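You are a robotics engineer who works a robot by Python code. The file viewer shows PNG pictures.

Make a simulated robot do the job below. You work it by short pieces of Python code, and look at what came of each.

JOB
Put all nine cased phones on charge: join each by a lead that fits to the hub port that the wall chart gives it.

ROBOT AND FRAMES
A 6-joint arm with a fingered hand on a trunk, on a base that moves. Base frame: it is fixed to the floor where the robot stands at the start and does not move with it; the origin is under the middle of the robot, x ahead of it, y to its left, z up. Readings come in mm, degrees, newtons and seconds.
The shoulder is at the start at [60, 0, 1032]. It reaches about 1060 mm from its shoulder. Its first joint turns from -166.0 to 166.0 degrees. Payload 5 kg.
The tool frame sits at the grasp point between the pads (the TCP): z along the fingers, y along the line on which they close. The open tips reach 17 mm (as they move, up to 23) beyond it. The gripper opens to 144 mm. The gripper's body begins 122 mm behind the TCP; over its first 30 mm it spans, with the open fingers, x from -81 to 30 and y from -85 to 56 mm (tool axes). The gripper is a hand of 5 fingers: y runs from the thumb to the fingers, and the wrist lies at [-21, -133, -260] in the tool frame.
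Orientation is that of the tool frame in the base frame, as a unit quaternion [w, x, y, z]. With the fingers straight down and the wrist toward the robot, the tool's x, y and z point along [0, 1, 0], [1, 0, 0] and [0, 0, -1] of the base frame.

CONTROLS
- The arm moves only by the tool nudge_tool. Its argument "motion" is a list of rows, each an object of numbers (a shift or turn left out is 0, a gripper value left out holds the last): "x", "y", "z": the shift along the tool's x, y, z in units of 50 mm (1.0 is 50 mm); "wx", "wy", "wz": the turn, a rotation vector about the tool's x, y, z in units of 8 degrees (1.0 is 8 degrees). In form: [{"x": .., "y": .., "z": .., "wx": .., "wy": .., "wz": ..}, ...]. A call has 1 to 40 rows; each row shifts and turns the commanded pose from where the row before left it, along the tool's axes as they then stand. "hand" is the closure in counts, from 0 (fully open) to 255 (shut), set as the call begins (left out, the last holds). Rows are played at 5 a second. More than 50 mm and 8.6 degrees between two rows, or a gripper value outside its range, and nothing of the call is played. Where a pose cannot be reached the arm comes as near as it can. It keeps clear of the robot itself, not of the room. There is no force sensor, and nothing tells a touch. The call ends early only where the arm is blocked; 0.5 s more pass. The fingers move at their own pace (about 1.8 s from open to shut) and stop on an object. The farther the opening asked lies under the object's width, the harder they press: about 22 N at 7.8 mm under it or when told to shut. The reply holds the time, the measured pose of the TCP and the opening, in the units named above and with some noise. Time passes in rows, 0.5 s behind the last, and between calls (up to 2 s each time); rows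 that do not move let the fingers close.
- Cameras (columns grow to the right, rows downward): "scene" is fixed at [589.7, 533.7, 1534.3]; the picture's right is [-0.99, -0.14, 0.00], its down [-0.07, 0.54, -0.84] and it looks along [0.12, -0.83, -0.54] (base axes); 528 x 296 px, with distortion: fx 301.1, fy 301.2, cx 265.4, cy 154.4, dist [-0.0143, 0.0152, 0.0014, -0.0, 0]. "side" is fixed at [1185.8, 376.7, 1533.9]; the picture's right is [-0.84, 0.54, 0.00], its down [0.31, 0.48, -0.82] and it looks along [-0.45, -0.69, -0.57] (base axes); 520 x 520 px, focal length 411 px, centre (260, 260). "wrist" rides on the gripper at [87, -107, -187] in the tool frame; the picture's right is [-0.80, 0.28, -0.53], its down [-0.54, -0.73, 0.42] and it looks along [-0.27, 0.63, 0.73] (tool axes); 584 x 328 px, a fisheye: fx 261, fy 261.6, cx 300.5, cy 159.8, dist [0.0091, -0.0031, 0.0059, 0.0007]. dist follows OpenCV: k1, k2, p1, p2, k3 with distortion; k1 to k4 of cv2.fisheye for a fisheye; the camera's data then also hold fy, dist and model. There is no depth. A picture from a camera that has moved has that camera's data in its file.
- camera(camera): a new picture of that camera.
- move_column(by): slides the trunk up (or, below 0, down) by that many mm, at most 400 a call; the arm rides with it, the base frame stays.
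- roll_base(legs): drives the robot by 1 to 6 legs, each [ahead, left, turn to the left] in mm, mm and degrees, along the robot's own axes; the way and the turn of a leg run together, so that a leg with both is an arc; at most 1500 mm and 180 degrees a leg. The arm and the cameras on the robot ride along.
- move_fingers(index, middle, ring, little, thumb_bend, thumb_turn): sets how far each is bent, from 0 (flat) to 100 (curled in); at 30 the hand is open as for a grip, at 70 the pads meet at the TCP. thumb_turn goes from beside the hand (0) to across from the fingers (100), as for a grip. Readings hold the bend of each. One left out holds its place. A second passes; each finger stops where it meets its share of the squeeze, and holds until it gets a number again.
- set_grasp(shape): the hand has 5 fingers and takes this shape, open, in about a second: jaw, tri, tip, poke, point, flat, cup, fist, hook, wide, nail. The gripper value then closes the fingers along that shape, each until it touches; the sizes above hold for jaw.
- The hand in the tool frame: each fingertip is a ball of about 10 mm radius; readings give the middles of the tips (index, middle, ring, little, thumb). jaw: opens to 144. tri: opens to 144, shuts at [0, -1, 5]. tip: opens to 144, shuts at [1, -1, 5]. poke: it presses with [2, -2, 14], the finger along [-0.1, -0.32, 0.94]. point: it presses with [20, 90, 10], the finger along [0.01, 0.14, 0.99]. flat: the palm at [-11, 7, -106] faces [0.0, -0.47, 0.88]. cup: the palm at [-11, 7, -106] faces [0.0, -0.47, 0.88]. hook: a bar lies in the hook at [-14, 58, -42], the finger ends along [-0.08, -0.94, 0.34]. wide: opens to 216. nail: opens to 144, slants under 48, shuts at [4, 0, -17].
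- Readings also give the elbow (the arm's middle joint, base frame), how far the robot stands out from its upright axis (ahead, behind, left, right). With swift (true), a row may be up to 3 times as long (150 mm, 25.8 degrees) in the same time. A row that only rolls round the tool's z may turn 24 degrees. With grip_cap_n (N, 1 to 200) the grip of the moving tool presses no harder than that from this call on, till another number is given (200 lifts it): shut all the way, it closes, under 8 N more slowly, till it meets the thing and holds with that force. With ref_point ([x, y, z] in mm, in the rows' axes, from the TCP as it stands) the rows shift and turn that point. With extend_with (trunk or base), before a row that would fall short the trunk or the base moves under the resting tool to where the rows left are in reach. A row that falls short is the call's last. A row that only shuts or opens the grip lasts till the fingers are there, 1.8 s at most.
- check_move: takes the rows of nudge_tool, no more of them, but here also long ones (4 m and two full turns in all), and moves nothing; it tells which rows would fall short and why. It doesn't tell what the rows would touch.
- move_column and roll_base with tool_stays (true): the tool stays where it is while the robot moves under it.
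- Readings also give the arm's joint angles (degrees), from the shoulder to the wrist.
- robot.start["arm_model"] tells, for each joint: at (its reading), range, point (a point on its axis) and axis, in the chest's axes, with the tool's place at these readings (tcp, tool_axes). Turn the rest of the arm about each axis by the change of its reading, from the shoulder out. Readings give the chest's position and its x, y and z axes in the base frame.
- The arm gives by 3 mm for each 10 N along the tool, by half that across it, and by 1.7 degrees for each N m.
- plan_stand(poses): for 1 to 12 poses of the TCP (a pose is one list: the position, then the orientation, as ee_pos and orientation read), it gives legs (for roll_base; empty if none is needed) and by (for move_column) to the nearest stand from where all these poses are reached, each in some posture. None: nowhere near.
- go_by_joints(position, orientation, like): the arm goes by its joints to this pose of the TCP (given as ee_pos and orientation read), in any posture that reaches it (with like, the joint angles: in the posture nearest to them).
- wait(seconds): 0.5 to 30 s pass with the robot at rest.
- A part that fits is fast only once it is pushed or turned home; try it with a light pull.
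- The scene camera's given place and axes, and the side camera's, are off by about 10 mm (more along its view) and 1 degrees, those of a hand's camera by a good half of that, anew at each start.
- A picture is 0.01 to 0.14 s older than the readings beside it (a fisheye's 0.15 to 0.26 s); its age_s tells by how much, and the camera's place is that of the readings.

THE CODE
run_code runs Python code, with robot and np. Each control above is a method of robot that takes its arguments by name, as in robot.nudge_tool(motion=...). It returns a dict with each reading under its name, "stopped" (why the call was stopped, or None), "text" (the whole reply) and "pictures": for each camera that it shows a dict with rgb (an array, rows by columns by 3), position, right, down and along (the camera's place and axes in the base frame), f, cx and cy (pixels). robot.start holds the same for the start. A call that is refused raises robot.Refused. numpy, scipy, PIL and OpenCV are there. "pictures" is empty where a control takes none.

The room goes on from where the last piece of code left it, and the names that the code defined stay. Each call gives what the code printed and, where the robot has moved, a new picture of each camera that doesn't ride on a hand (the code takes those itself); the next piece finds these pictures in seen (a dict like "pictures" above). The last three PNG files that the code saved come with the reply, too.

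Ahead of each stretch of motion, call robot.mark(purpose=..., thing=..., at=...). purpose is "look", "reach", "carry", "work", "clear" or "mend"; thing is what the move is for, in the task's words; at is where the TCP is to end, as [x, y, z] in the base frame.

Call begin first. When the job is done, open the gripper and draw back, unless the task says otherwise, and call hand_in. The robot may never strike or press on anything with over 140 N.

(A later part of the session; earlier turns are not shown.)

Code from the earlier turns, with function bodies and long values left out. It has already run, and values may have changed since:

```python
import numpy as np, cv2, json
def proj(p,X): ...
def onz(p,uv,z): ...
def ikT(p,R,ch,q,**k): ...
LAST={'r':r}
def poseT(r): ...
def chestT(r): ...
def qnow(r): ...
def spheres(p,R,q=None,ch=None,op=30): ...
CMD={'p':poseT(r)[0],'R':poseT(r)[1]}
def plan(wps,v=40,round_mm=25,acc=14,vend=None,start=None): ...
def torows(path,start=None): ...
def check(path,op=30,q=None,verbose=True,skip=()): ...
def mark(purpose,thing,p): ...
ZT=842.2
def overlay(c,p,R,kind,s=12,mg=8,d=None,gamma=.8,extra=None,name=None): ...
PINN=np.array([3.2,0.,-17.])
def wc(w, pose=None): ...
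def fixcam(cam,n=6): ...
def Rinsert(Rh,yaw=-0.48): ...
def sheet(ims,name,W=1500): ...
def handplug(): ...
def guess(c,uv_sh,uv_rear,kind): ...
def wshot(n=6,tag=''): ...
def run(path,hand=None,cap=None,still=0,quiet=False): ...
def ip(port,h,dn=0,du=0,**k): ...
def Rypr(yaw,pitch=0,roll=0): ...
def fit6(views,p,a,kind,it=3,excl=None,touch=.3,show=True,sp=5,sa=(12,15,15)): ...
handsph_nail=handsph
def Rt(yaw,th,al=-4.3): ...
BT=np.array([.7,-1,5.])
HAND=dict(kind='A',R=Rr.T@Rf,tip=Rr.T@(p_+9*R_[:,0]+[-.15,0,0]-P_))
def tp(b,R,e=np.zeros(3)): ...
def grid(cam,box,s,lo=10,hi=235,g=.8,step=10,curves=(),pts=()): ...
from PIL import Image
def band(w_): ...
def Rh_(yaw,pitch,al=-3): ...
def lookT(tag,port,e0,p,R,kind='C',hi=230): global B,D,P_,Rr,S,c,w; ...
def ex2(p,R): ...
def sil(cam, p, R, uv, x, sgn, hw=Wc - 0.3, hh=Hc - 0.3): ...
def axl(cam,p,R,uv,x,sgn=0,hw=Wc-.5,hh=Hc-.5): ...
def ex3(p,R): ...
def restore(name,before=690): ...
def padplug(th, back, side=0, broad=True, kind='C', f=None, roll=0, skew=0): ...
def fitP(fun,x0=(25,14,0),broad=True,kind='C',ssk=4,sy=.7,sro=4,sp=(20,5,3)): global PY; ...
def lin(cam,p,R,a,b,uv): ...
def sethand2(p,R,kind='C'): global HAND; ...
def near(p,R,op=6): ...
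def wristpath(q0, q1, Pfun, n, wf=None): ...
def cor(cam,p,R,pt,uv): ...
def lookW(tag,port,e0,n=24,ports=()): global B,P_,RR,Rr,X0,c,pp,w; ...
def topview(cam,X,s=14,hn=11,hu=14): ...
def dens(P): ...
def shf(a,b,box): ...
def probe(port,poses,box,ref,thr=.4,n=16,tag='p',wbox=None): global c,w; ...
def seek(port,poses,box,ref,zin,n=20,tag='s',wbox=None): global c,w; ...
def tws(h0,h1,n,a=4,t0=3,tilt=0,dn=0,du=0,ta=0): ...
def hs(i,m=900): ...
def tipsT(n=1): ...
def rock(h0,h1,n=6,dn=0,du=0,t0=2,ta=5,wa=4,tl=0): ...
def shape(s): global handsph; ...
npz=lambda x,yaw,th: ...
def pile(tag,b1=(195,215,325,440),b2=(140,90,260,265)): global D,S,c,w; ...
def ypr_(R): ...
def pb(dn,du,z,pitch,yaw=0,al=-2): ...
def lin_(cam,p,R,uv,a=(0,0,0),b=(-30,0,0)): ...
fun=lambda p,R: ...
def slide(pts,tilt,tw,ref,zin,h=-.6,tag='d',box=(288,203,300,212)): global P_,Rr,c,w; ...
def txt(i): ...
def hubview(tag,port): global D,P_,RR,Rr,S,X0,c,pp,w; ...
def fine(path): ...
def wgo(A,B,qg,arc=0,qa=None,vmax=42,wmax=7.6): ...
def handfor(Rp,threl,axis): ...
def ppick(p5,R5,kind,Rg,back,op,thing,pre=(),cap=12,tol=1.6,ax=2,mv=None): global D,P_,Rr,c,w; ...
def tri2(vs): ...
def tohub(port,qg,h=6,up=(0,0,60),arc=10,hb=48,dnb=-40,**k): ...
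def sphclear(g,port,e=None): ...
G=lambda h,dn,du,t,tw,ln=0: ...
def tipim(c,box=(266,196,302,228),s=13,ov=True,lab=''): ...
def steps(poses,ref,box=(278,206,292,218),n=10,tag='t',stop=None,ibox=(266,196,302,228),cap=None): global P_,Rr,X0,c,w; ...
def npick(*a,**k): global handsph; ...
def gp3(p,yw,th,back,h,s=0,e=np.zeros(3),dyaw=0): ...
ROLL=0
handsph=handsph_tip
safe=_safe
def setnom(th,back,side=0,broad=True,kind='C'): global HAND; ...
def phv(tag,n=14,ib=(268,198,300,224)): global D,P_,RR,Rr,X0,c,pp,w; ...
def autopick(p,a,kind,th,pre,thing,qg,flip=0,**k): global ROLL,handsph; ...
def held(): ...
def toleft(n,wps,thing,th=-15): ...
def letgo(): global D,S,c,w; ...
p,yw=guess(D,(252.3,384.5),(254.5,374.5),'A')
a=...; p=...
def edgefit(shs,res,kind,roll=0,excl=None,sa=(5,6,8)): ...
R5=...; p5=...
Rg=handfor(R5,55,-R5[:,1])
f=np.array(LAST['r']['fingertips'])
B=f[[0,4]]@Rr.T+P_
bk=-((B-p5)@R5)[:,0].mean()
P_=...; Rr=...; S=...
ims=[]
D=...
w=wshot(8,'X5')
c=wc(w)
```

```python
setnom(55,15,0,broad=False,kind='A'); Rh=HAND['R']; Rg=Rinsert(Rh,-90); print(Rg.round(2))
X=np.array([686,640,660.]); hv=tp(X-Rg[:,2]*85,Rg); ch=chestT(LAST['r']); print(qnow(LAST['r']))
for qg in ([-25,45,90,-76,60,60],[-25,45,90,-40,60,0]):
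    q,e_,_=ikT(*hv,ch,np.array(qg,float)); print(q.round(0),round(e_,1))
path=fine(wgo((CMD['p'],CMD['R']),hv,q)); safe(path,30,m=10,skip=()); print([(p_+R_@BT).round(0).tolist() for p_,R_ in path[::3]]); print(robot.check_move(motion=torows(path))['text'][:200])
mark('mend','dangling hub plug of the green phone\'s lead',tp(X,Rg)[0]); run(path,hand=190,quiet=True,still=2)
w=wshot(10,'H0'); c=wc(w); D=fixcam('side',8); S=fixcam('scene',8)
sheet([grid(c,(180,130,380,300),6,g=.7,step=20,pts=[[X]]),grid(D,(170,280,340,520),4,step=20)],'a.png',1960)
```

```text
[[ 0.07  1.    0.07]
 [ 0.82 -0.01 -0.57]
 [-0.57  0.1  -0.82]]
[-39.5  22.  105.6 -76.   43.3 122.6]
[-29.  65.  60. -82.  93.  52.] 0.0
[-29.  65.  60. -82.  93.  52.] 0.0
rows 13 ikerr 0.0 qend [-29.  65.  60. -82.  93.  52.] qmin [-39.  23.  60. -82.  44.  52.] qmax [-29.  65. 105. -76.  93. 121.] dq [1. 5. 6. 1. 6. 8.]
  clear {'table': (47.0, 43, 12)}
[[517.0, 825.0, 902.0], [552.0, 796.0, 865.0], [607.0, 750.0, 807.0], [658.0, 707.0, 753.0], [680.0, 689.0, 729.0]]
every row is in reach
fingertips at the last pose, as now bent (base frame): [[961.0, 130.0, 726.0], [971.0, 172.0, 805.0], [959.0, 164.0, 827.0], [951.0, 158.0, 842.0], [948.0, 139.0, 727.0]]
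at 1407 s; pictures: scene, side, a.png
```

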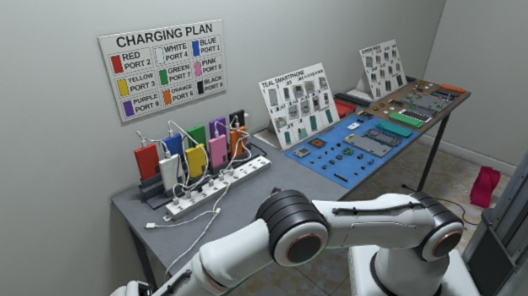

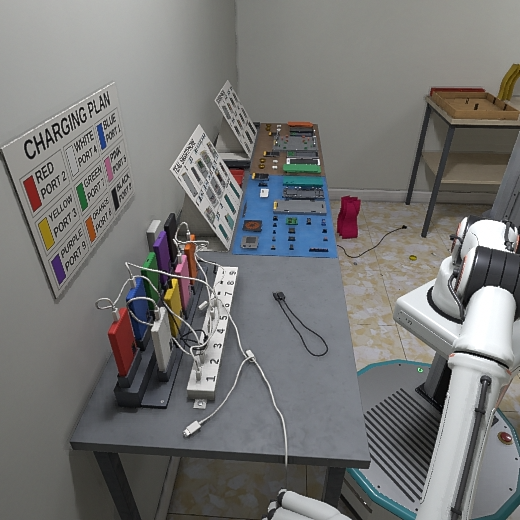

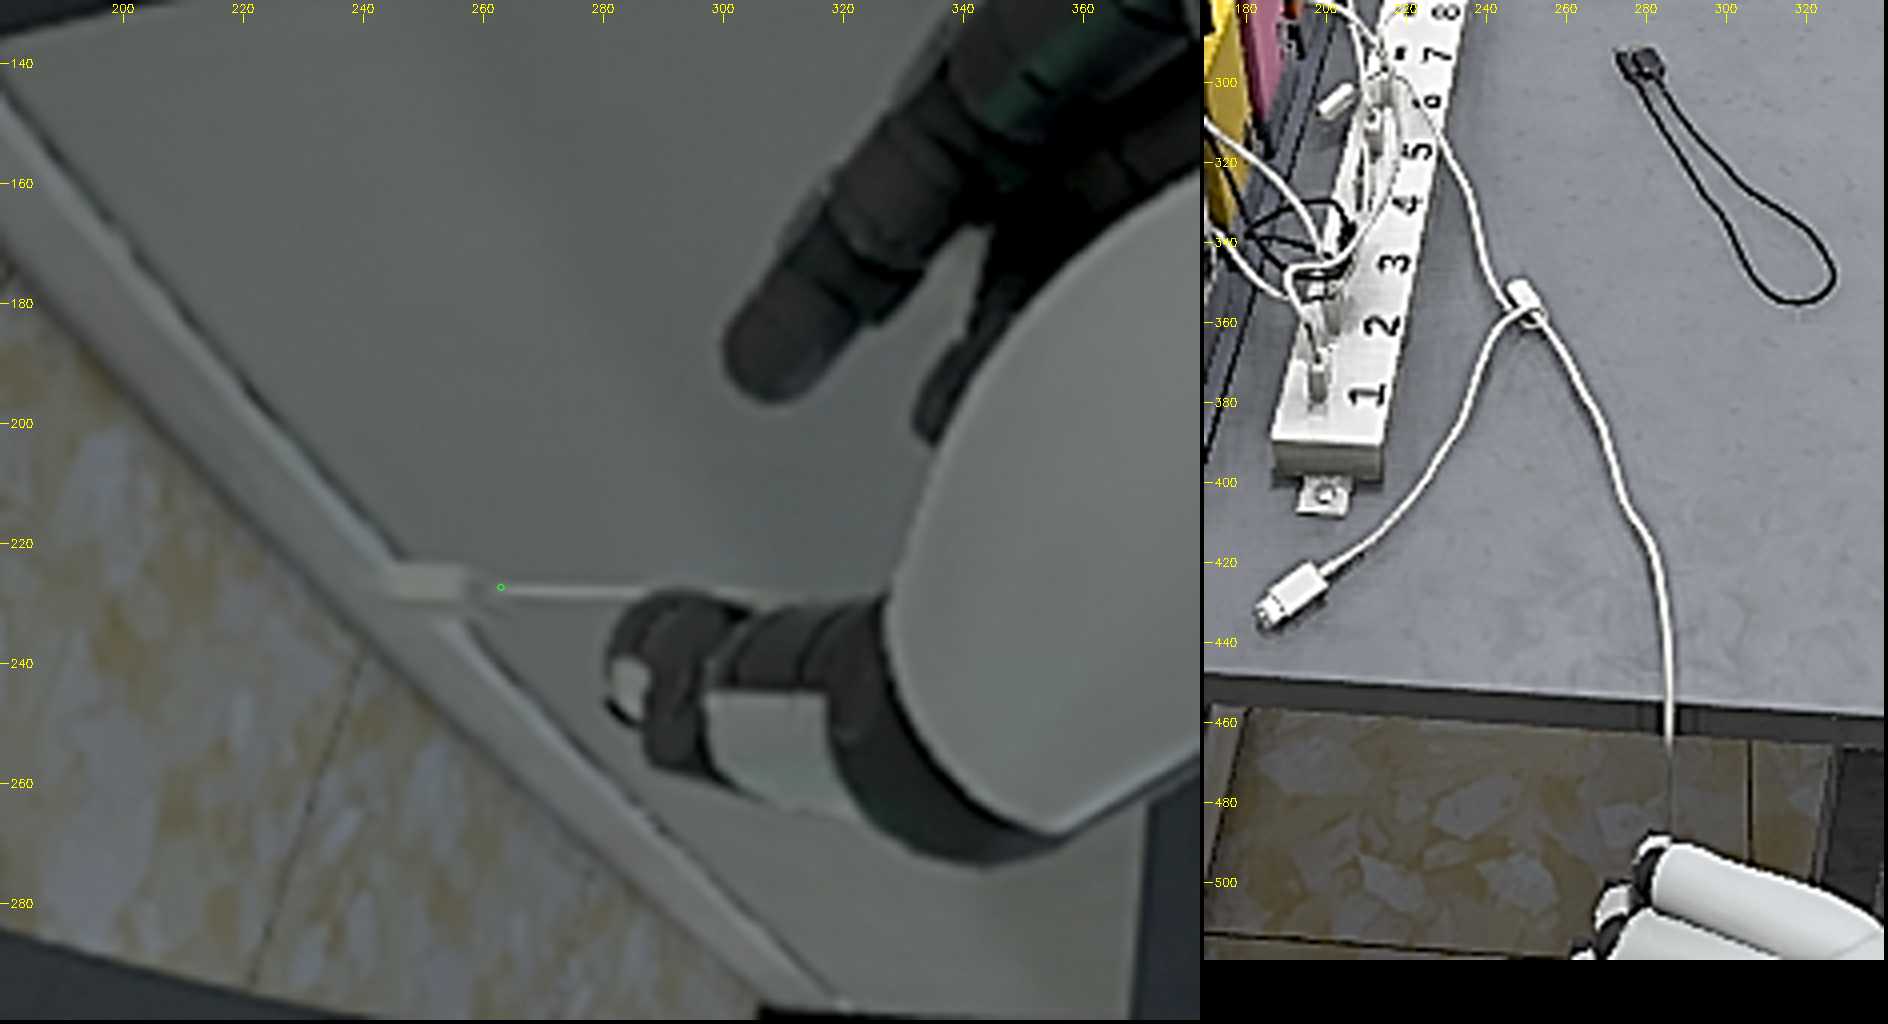

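```python
cH=c; D1=D
def ray(cm,uv):
    a=np.ravel(onz(cm,uv,640.)); d=a-cm['position']; return cm['position'],d/np.linalg.norm(d)
print(np.ravel(onz(D,(285.8,455),ZT+2)).round(1),np.ravel(onz(D,(286,484),790)).round(1),np.ravel(onz(D,(286,484),810)).round(1))
o,d=ray(c,(251.5,227)); Xc=o+d*(686.5-o[0])/d[0]; print(Xc.round(1))
R2=Rinsert(Rh,-100); hv=tp(Xc+[0,42,14],R2,np.array([-2,-2,-3.])); path=fine(plan([hv],v=22,acc=8,vend=4)); safe(path,40,m=5,skip=()); run(path,quiet=True,still=2)
w=wshot(16,'H1'); c=wc(w); print(LAST['r']['gripper_width'],(c['pose'][0]-CMD['p']).round(1)); x,y=proj(c,Xc[None])[0].astype(int)
sheet([grid(cH,(232,212,272,242),18,lo=50,hi=150,g=1,step=5),grid(c,(x-30,y-20,x+30,y+20),18,lo=50,hi=150,g=1,step=5,pts=[[Xc]])],'a.png',1960)
```

```text
Traceback (most recent call last):
  File "code830", line 3, in ray
    a=np.ravel(onz(cm,uv,640.)); d=a-cm['position']; return cm['position'],d/np.linalg.norm(d)
               ~~~^^^^^^^^^^^^
  File "code2", line 37, in onz
    d=ray(p,uv); t=(z-p['position'][2])/d[:,2]; return p['position']+d*t[:,None]
  File "code830", line 3, in ray
    a=np.ravel(onz(cm,uv,640.)); d=a-cm['position']; return cm['position'],d/np.linalg.norm(d)
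               ~~~^^^^^^^^^^^^
  File "code2", line 37, in onz
    d=ray(p,uv); t=(z-p['position'][2])/d[:,2]; return p['position']+d*t[:,None]
RecursionError: maximum recursion depth exceeded
at 1407 s; pictures: none, as the robot has not moved
```

```python
import ast
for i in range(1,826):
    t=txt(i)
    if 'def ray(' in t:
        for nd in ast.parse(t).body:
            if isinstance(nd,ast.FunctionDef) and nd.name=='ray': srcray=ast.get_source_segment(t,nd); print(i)
exec(srcray,globals())
print(np.ravel(onz(D,(285.8,455),ZT+2)).round(1),np.ravel(onz(D,(286,484),790)).round(1),np.ravel(onz(D,(286,484),810)).round(1))
o=c['position']; d=np.ravel(ray(c,(251.5,227))); Xc=o+d*(686.5-o[0])/d[0]; print(Xc.round(1)); assert 615<Xc[1]<665
R2=Rinsert(Rh,-100); hv=tp(Xc+[0,42,14],R2,np.array([-2,-2,-3.])); path=fine(plan([hv],v=22,acc=8,vend=4)); safe(path,40,m=5,skip=()); run(path,quiet=True,still=2)
w=wshot(16,'H1'); c=wc(w); print(LAST['r']['gripper_width'],(c['pose'][0]-CMD['p']).round(1)); x,y=proj(c,Xc[None])[0].astype(int)
sheet([grid(cH,(232,212,272,242),18,lo=50,hi=150,g=1,step=5),grid(c,(x-30,y-20,x+30,y+20),18,lo=50,hi=150,g=1,step=5,pts=[[Xc]])],'a.png',1960)
```

```text
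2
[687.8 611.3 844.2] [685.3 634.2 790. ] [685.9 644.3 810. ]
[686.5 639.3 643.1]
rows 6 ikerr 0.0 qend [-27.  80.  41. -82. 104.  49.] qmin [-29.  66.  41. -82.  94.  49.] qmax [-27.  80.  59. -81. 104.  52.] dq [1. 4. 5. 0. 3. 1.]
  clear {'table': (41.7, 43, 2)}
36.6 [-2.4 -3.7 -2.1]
at 1408 s; pictures: scene, side, a.png
```

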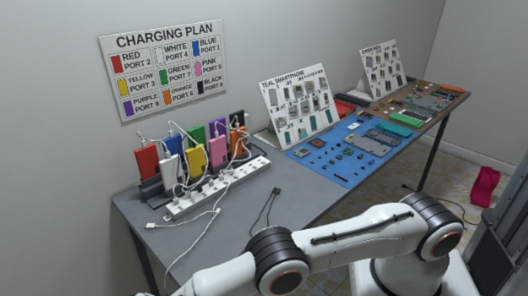

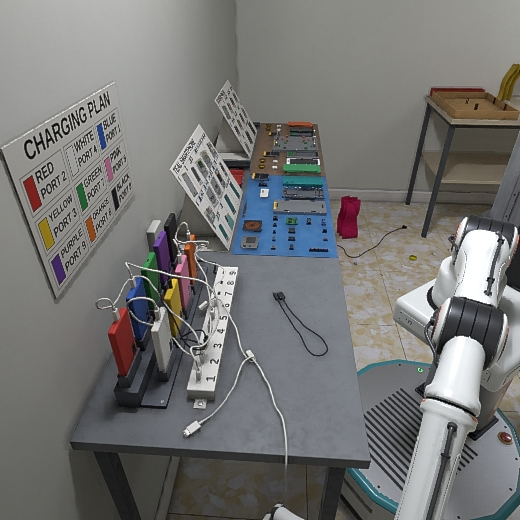

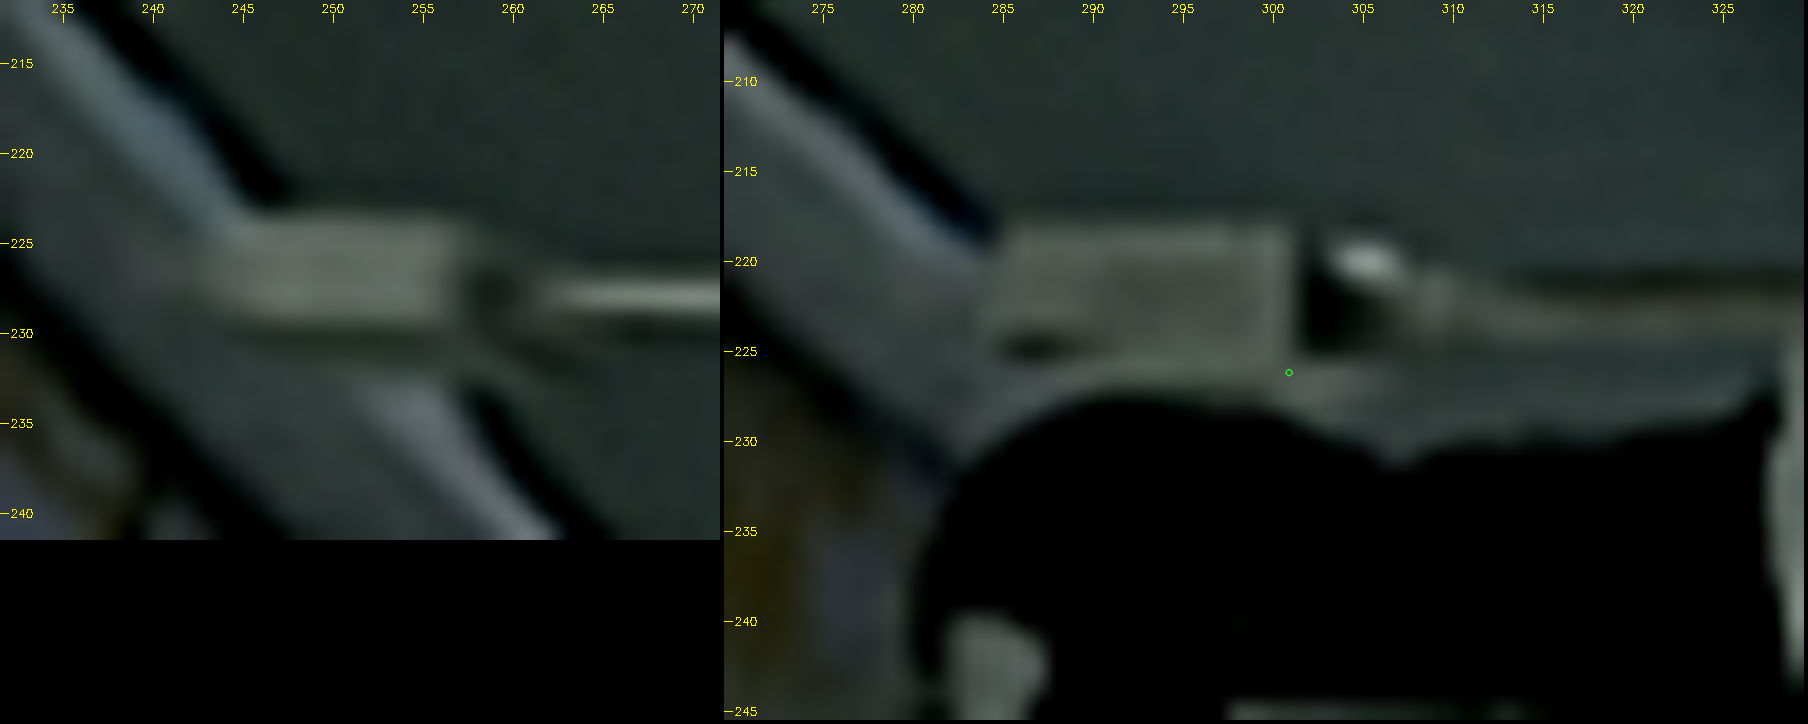

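```python
sh_=tri2([(c,(285.8,223)),(cH,(244.5,227.3))]); re_=tri2([(c,(303.5,222.8)),(cH,(258.5,227.6))]); print(np.linalg.norm(sh_-re_))
m_=(sh_+re_)/2; ims=[]
def Rvert(az,x=np.array([0,0,-1.])):
    y=np.array([np.cos(np.radians(az)),np.sin(np.radians(az)),0]); y-=x*(x@y); y/=np.linalg.norm(y); return np.c_[x,y,np.cross(x,y)]
for az in (-72,-42):
    ims+=[overlay(x,m_-[0,0,11.6],Rvert(az),'A',s=13,mg=5) for x in (cH,c)]
sheet(ims,'a.png',1700); print([np.degrees(np.arctan2(*(m_-x['position'])[[1,0]])).round(0) for x in (cH,c)])
HS=HAND; port='h7'
for th in (55,65,72):
    setnom(th,15,0,True,'A'); e_,wo,qs=check([ip('h7',h) for h in (10,-9)],2,q=np.array([25,30,90,-80,80,40.]),verbose=False); print(th,round(e_),qs[-1].round(0),{k:v[:2] for k,v in wo.items() if v[0]<40})
HAND=HS
```

```text
tri [701.1 611.1 610. ] [ 0.2 -0.2 -0.2  0.2]
tri [700.4 613.2 634.5] [ 0.1 -0.2 -0.1  0.2]
24.623264596986658
[np.float64(-61.0), np.float64(-69.0)]
55 0 [ 20.  21. 109. -85.  46.  48.] {'table': (32.5, 11), 'hub': (2.5, 11), 'front': (4.3, 60), 'rack': (26.9, 3), 'plate': (28.5, 0)}
65 0 [ 25.  18. 111. -73.  35.  46.] {'table': (32.7, 11), 'hub': (2.7, 11), 'front': (4.6, 54), 'rack': (28.1, 3), 'plate': (28.7, 0)}
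72 0 [ 28.  16. 112. -62.  28.  41.] {'table': (32.8, 11), 'hub': (2.8, 11), 'front': (4.7, 54), 'rack': (28.8, 3), 'plate': (28.9, 0)}
at 1408 s; pictures: a.png
```

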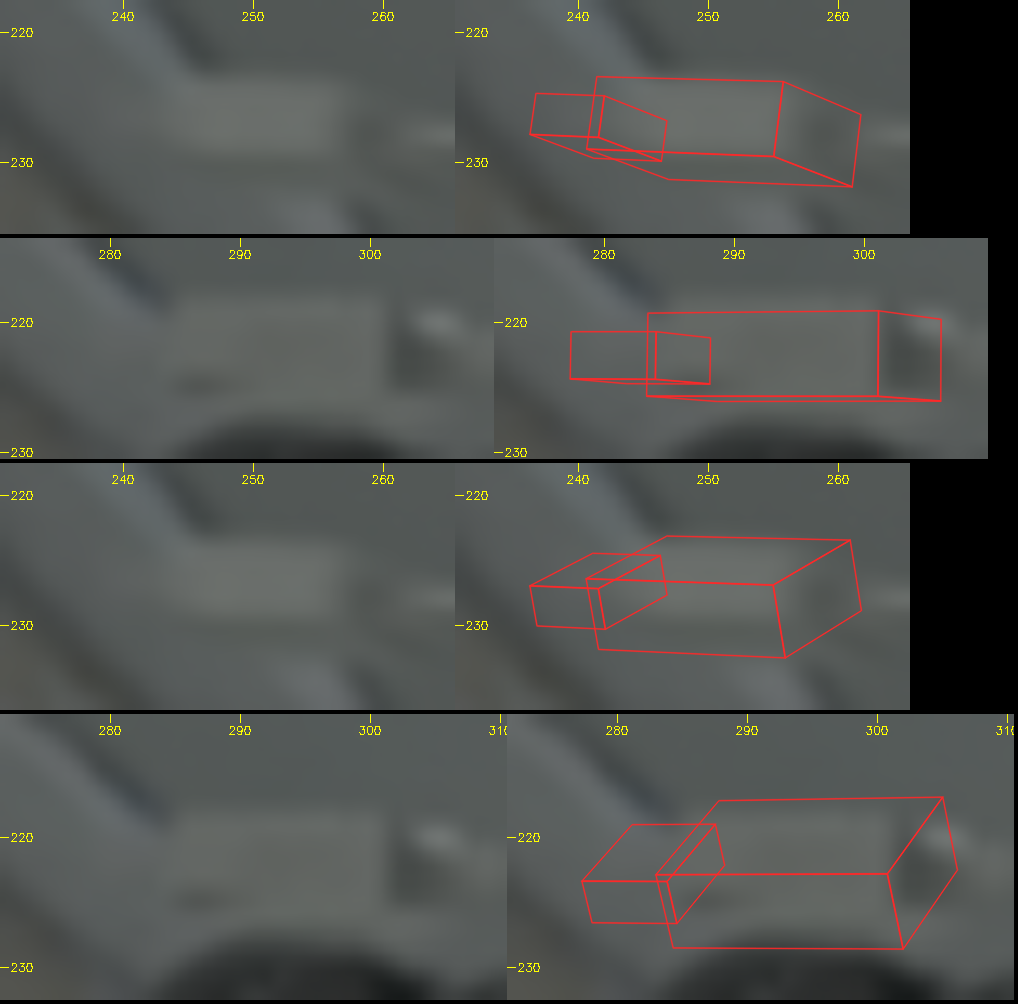

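```python
c2=c; R5=Rvert(-75); p5=m_-[0,0,11.6]; ax=R5[:,2]*np.sign(R5[0,2]); Rg=handfor(R5,58,ax); e=np.array([-2.4,-3.2,-2.3]); g=tp(p5+[0,0,15],Rg,e)
path=fine(plan([(g[0]-Rg[:,2]*28,Rg),g],v=20,acc=8,vend=3,round_mm=8)); safe(path,38,m=5,skip=()); print(robot.check_move(motion=torows(path))['text'][:100]); run(path,quiet=True,still=2)
w=wshot(16,'H2'); c=wc(w); print((c['pose'][0]-CMD['p']).round(1)); f=np.array(LAST['r']['fingertips']); B=f[[0,4]]@c['pose'][1].T+c['pose'][0]; print(((B-p5)@R5).round(1).tolist())
sheet([grid(c,(268,195,322,230),18,lo=40,hi=150,g=1,step=5),overlay(c,p5,R5,'A',s=13,mg=8)],'a.png',1960)
```

```text
rows 11 ikerr 0.0 qend [-24.  59.  89. -92.  62.  81.] qmin [-27.  58.  45. -92.  62.  51.] qmax [-24.  78.  89. -80. 101.  81.] dq [1. 4. 7. 3. 6. 4.]
  clear {'table': (6.7, 69, 10)}
every row is in reach
fingertips at the last pose, as now bent (base frame): [[956.0, 49.0, 628.0], 
[-1.3 -3.9 -2.1]
[[-18.2, 2.4, -31.3], [-13.6, 0.7, 28.0]]
at 1412 s; pictures: scene, side, a.png
```

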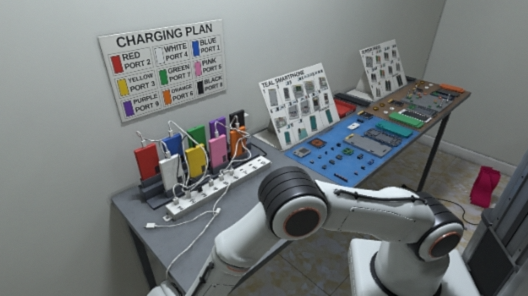

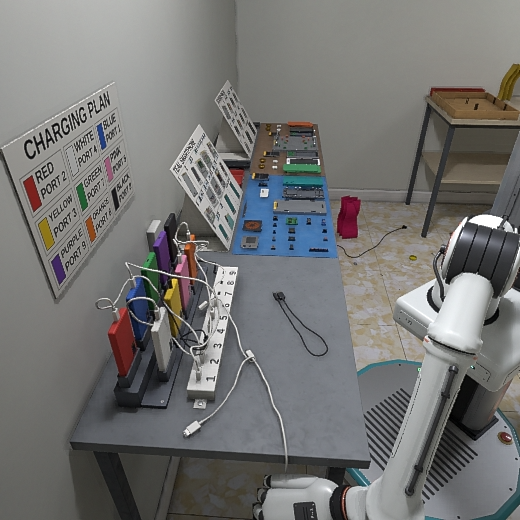

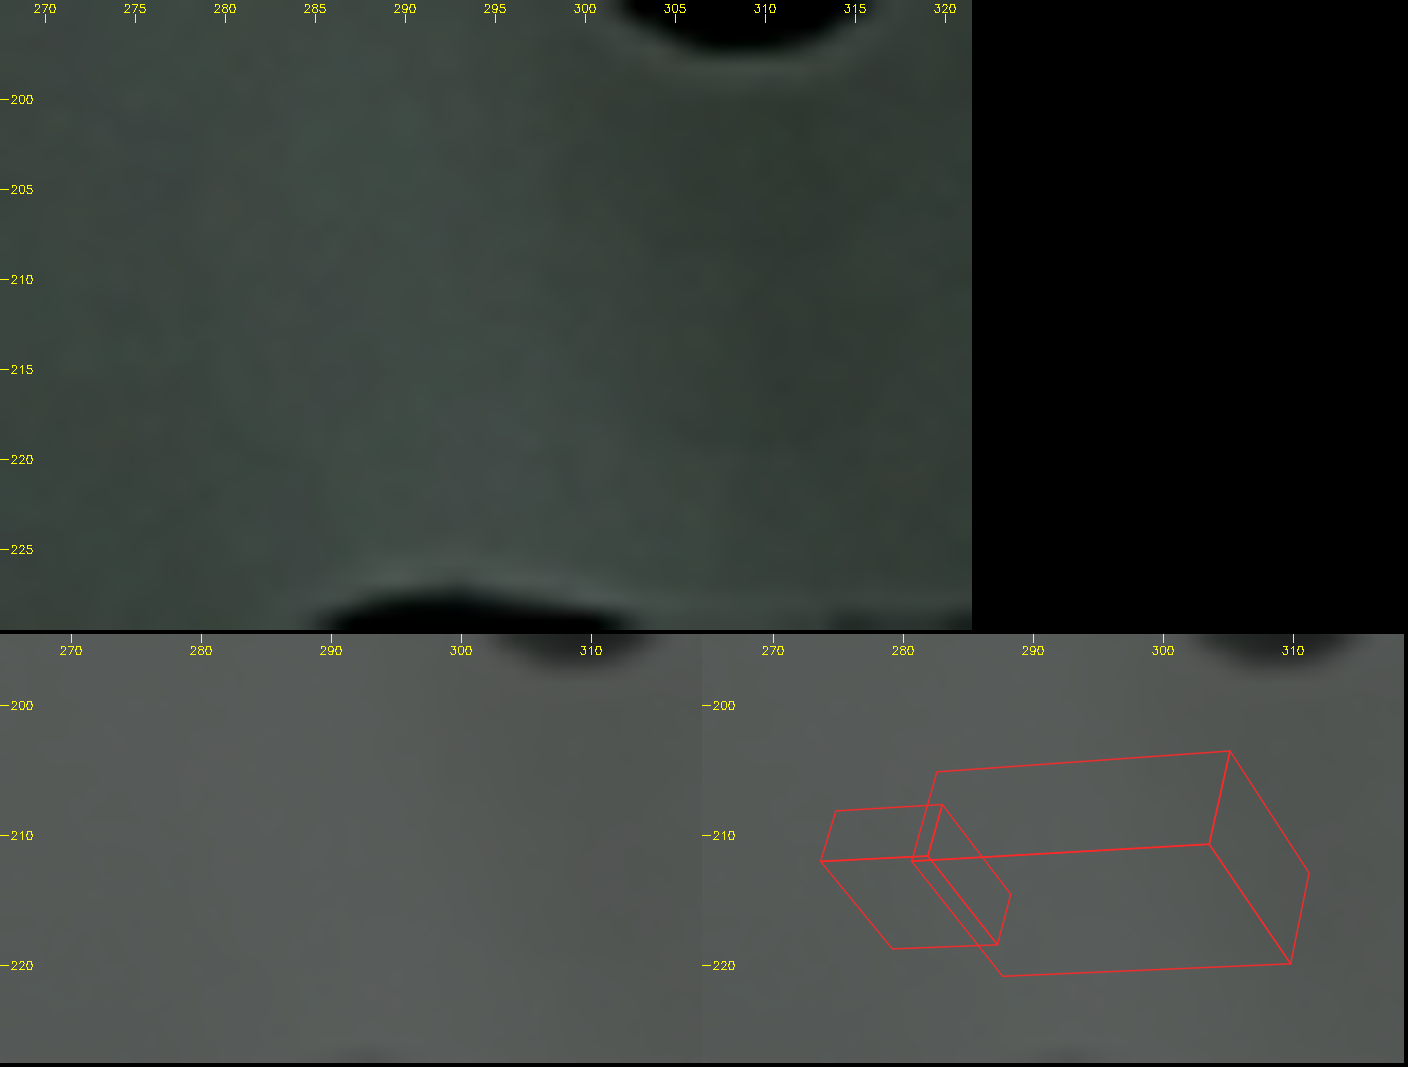

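```python
Image.fromarray(grid(c,(150,100,480,328),5,lo=10,hi=170,g=.7,step=20)).save('a.png'); D=fixcam('side',8); Image.fromarray(grid(D,(240,420,360,520),8,g=.6)).save('b.png')
W=spheres(CMD['p'],CMD['R'],qnow(LAST['r']),chestT(LAST['r']),36); i=np.argsort(W[:,1]-W[:,3])[:6]; print(W[i].round(0))
```

```text
[[ 401.  474. 1178.   65.]
 [ 426.  518. 1132.   65.]
 [ 450.  563. 1086.   65.]
 [ 450.  563. 1086.   48.]
 [ 461.  584. 1046.   48.]
 [ 473.  605. 1006.   48.]]
at 1412 s; pictures: a.png, b.png
```

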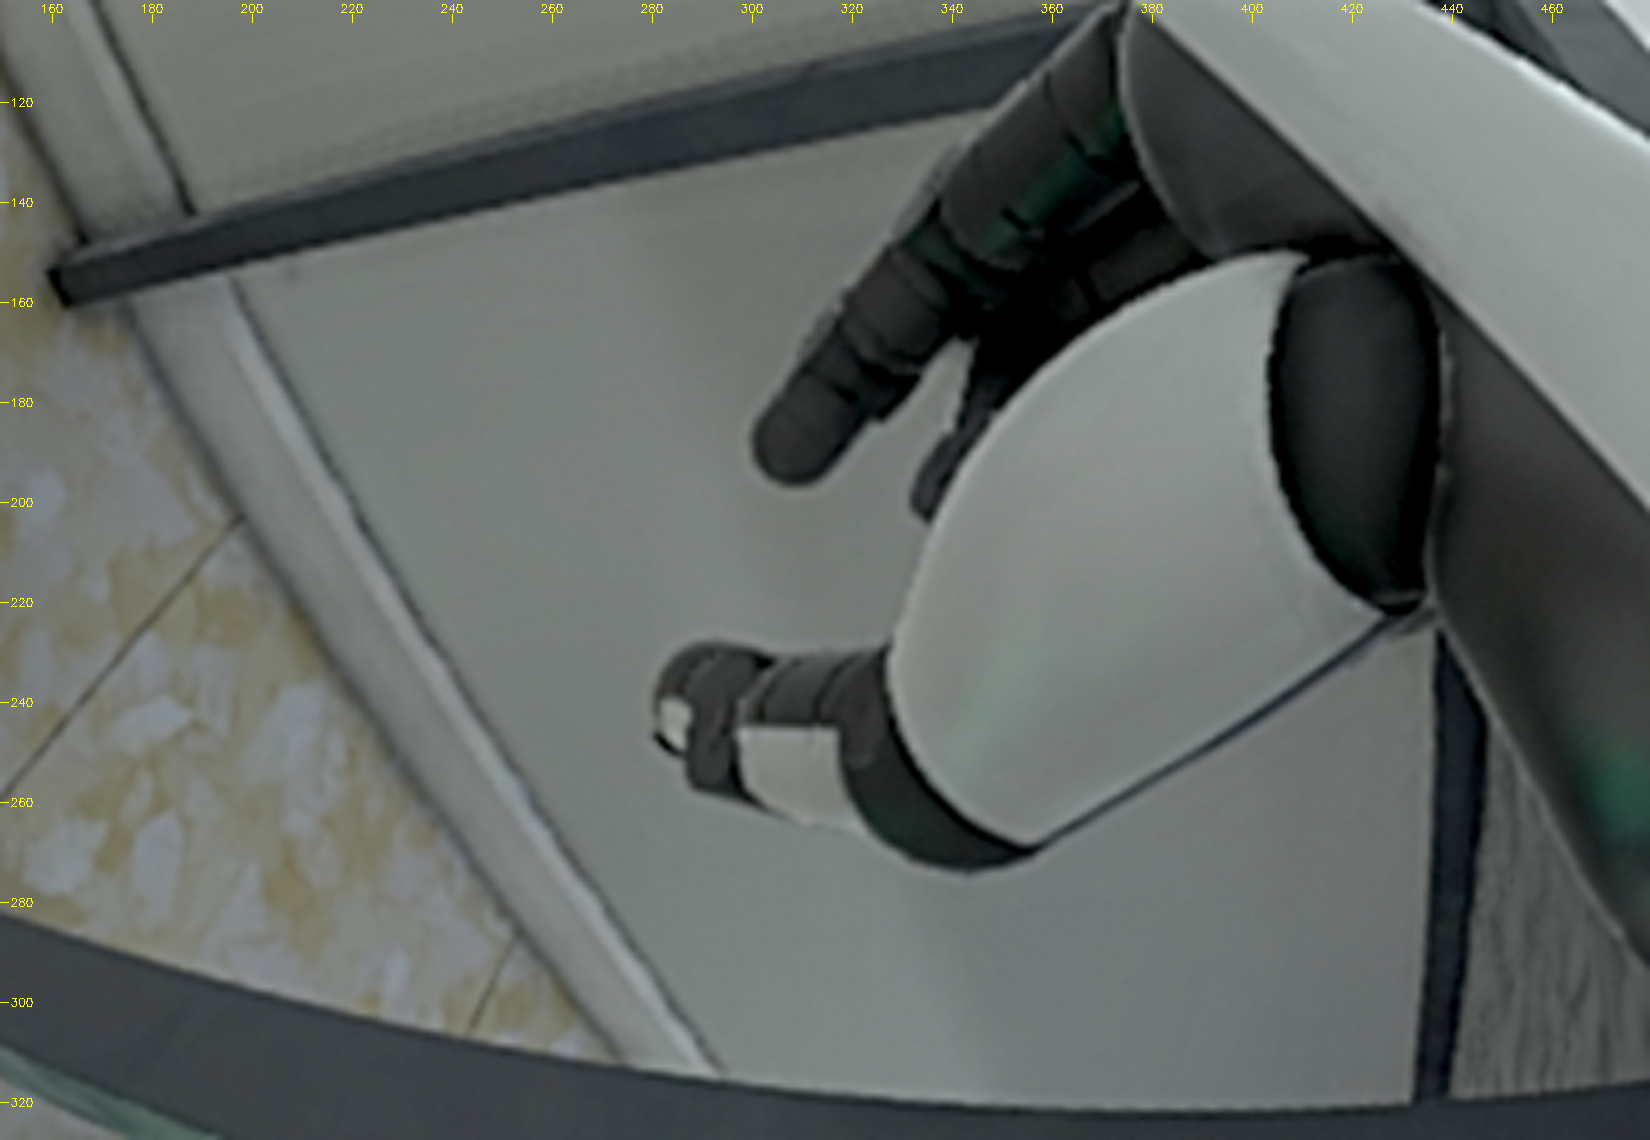

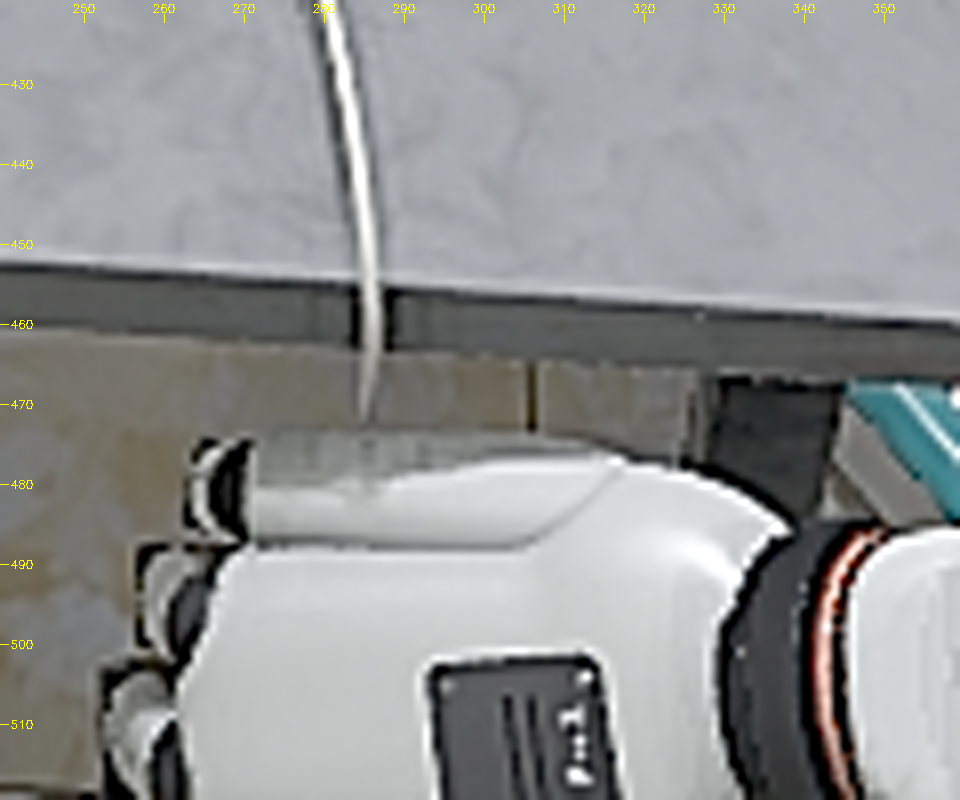

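```python
Rg=handfor(R5,43,ax); g=tp(p5+[0,0,15],Rg,e); hv=(g[0]+[-6,26,0],Rg); path=fine(plan([hv],v=16,acc=8,vend=3)); safe(path,38,m=5,skip=()); run(path,quiet=True,still=8)
w=wshot(12,'H3'); c=wc(w); print((c['pose'][0]-CMD['p']).round(1))
sheet([grid(c,(255,190,335,240),14,lo=40,hi=150,g=1,step=5),overlay(c,p5,R5,'A',s=11,mg=10)],'a.png',1960)
```

```text
rows 8 ikerr 0.0 qend [-29.  72.  69. -93.  82.  58.] qmin [-29.  60.  69. -93.  64.  58.] qmax [-25.  72.  87. -91.  82.  79.] dq [1. 2. 3. 0. 3. 4.]
  clear {'table': (11.7, 69, 0)}
[-2.6 -2.7 -1. ]
at 1415 s; pictures: scene, side, a.png
```

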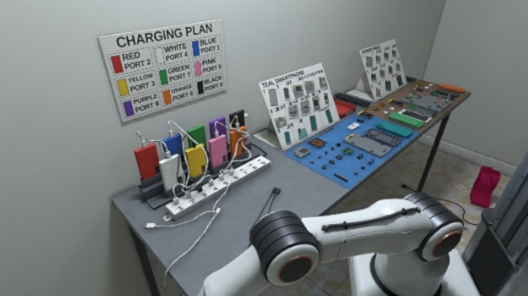

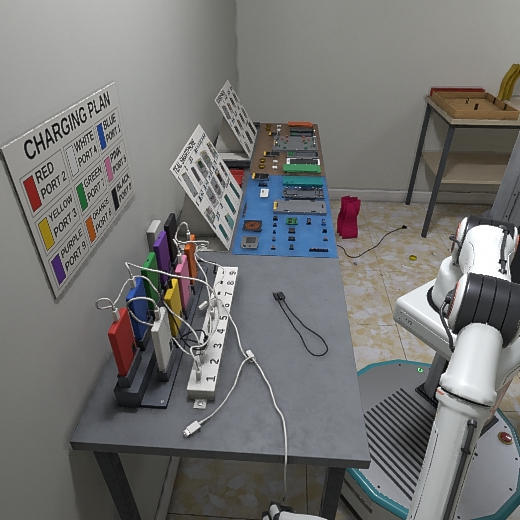

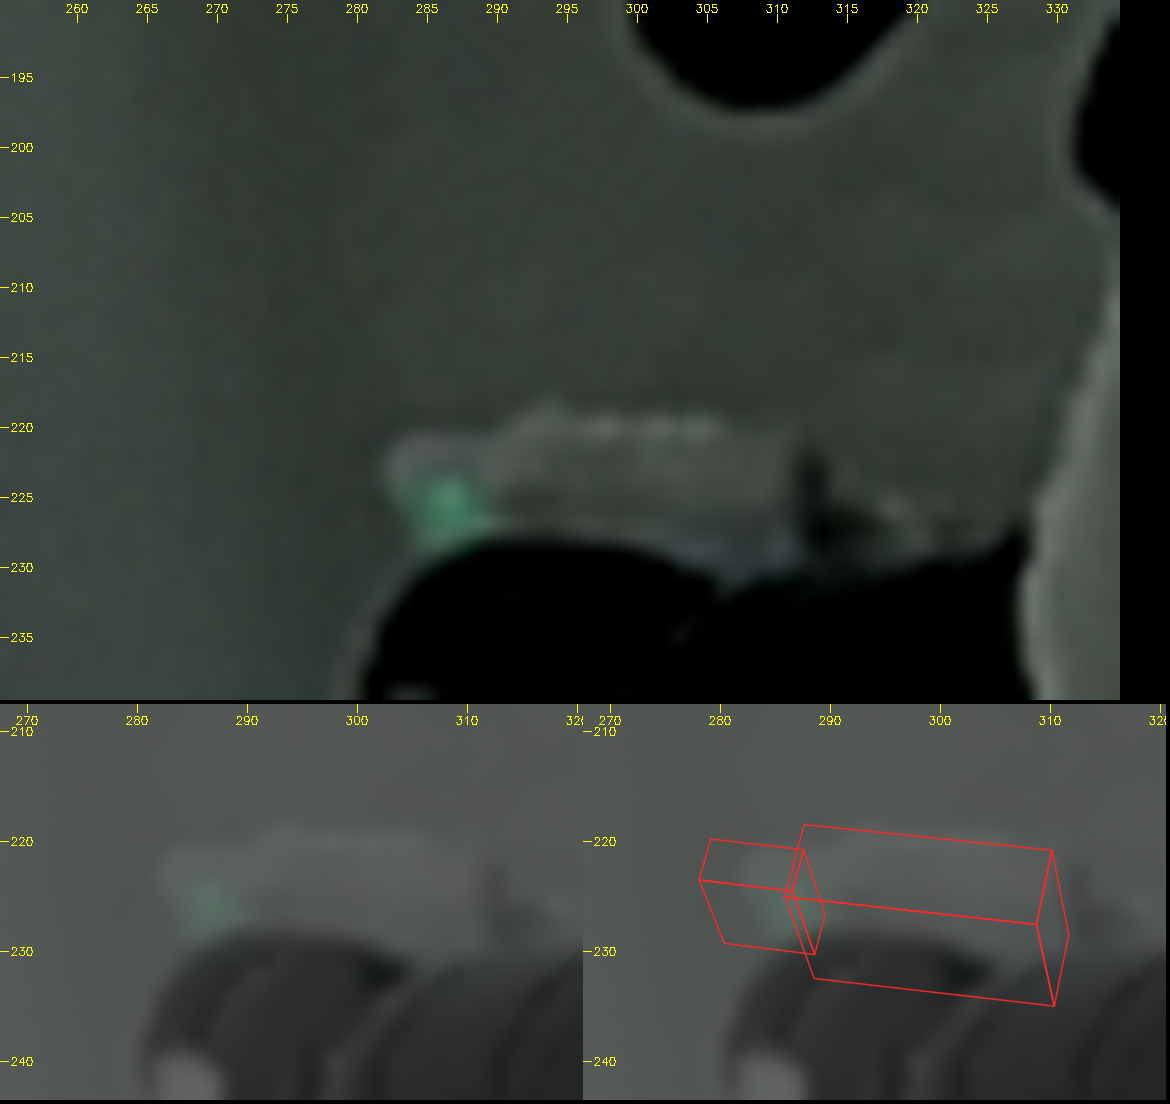

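```python
re_=tri2([(c,(313,227.8)),(c2,(303.5,222.8)),(cH,(258.5,227.6))]); p5=re_-[0,0,23.3]
o=c['position']; d=np.ravel(ray(c,(313,227.8))); d/=np.linalg.norm(d); p5=o+d*((re_-o)@d)-[0,0,23.3]; print(p5.round(1))
e=c['pose'][0]-CMD['p']; g=tp(p5+[0,0,15.5],Rg,e); path=fine(plan([g],v=12,acc=6,vend=3)); safe(path,38,m=3,skip=()); run(path,hand=200,quiet=True,still=3)
w1=wshot(8,'H4'); c1=wc(w1)
sheet([grid(c1,(268,195,328,232),15,lo=40,hi=150,g=1,step=5),overlay(c1,p5,R5,'A',s=11,mg=10)],'a.png',1960); f=np.array(LAST['r']['fingertips']); print(((f[[0,4]]@c1['pose'][1].T+c1['pose'][0]-p5)@R5).round(1).tolist())
```

```text
tri [698.9 615.6 636.6] [-0.7 -0.6  0.9  0.3  0.1  0.3]
[698.5 615.2 614.1]
rows 4 ikerr 0.0 qend [-28.  69.  75. -94.  80.  61.] qmin [-29.  69.  71. -94.  80.  59.] qmax [-28.  71.  75. -93.  81.  61.] dq [0. 1. 2. 0. 1. 1.]
  clear {'table': (43.5, 66, 3)}
[[-16.5, 1.0, -24.8], [-13.3, 0.9, 28.4]]
at 1417 s; pictures: scene, side, a.png
```

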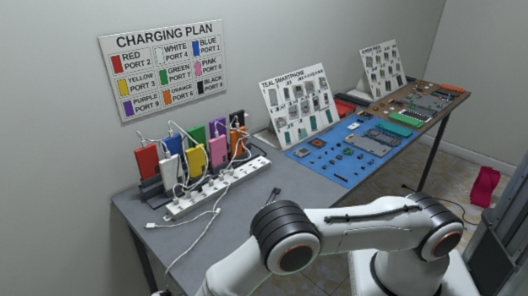

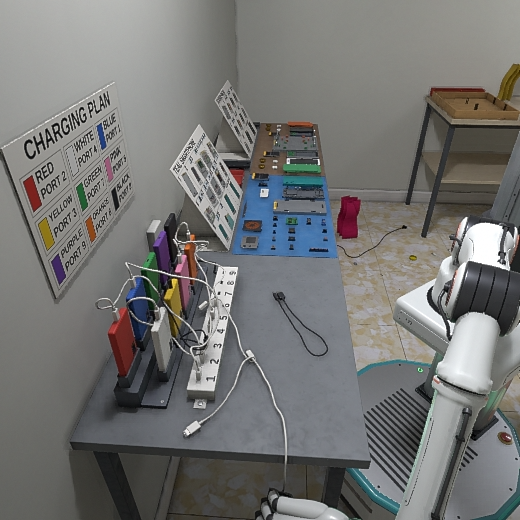

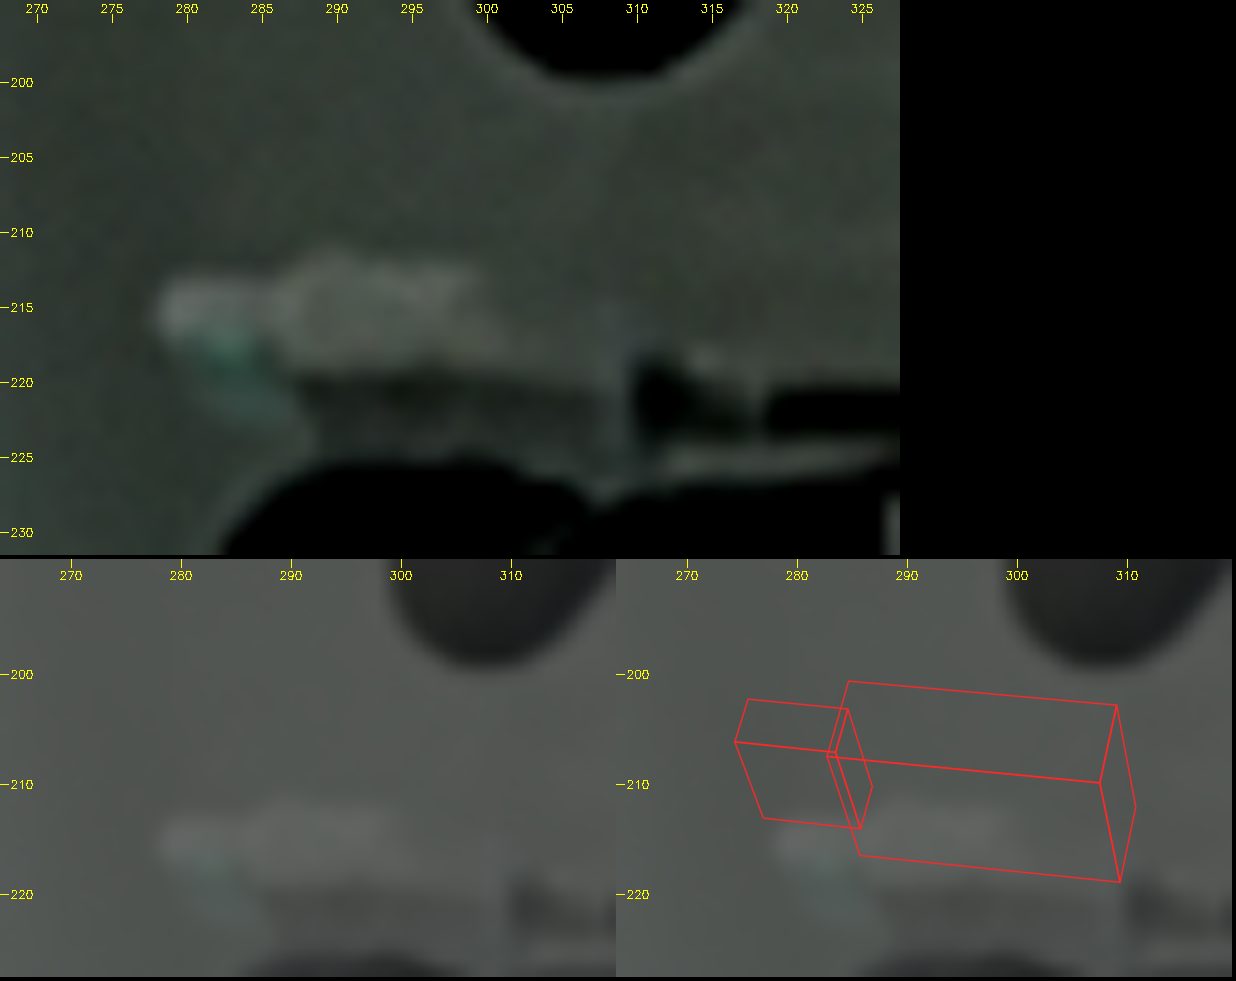

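```python
Rg=handfor(R5,31,ax); g=tp(p5+[0,0,15.5],Rg,e); path=fine(plan([g],v=14,acc=7,vend=3)); safe(path,38,m=3,skip=()); run(path,quiet=True,still=7)
w1=wshot(8,'H5'); c1=wc(w1)
sheet([grid(c1,(268,192,328,232),15,lo=40,hi=150,g=1,step=5),overlay(c1,p5,R5,'A',s=11,mg=10)],'a.png',1960); f=np.array(LAST['r']['fingertips']); print(((f[[0,4]]@c1['pose'][1].T+c1['pose'][0]-p5)@R5).round(1).tolist())
```

```text
rows 7 ikerr 0.0 qend [-30.  78.  63. -99.  94.  46.] qmin [-30.  70.  63. -99.  81.  46.] qmax [-28.  78.  74. -94.  94.  60.] dq [0. 2. 2. 1. 3. 3.]
  clear {'table': (46.0, 66, 0)}
[[-15.2, 1.4, -26.6], [-12.0, 1.7, 26.5]]
at 1420 s; pictures: scene, side, a.png
```

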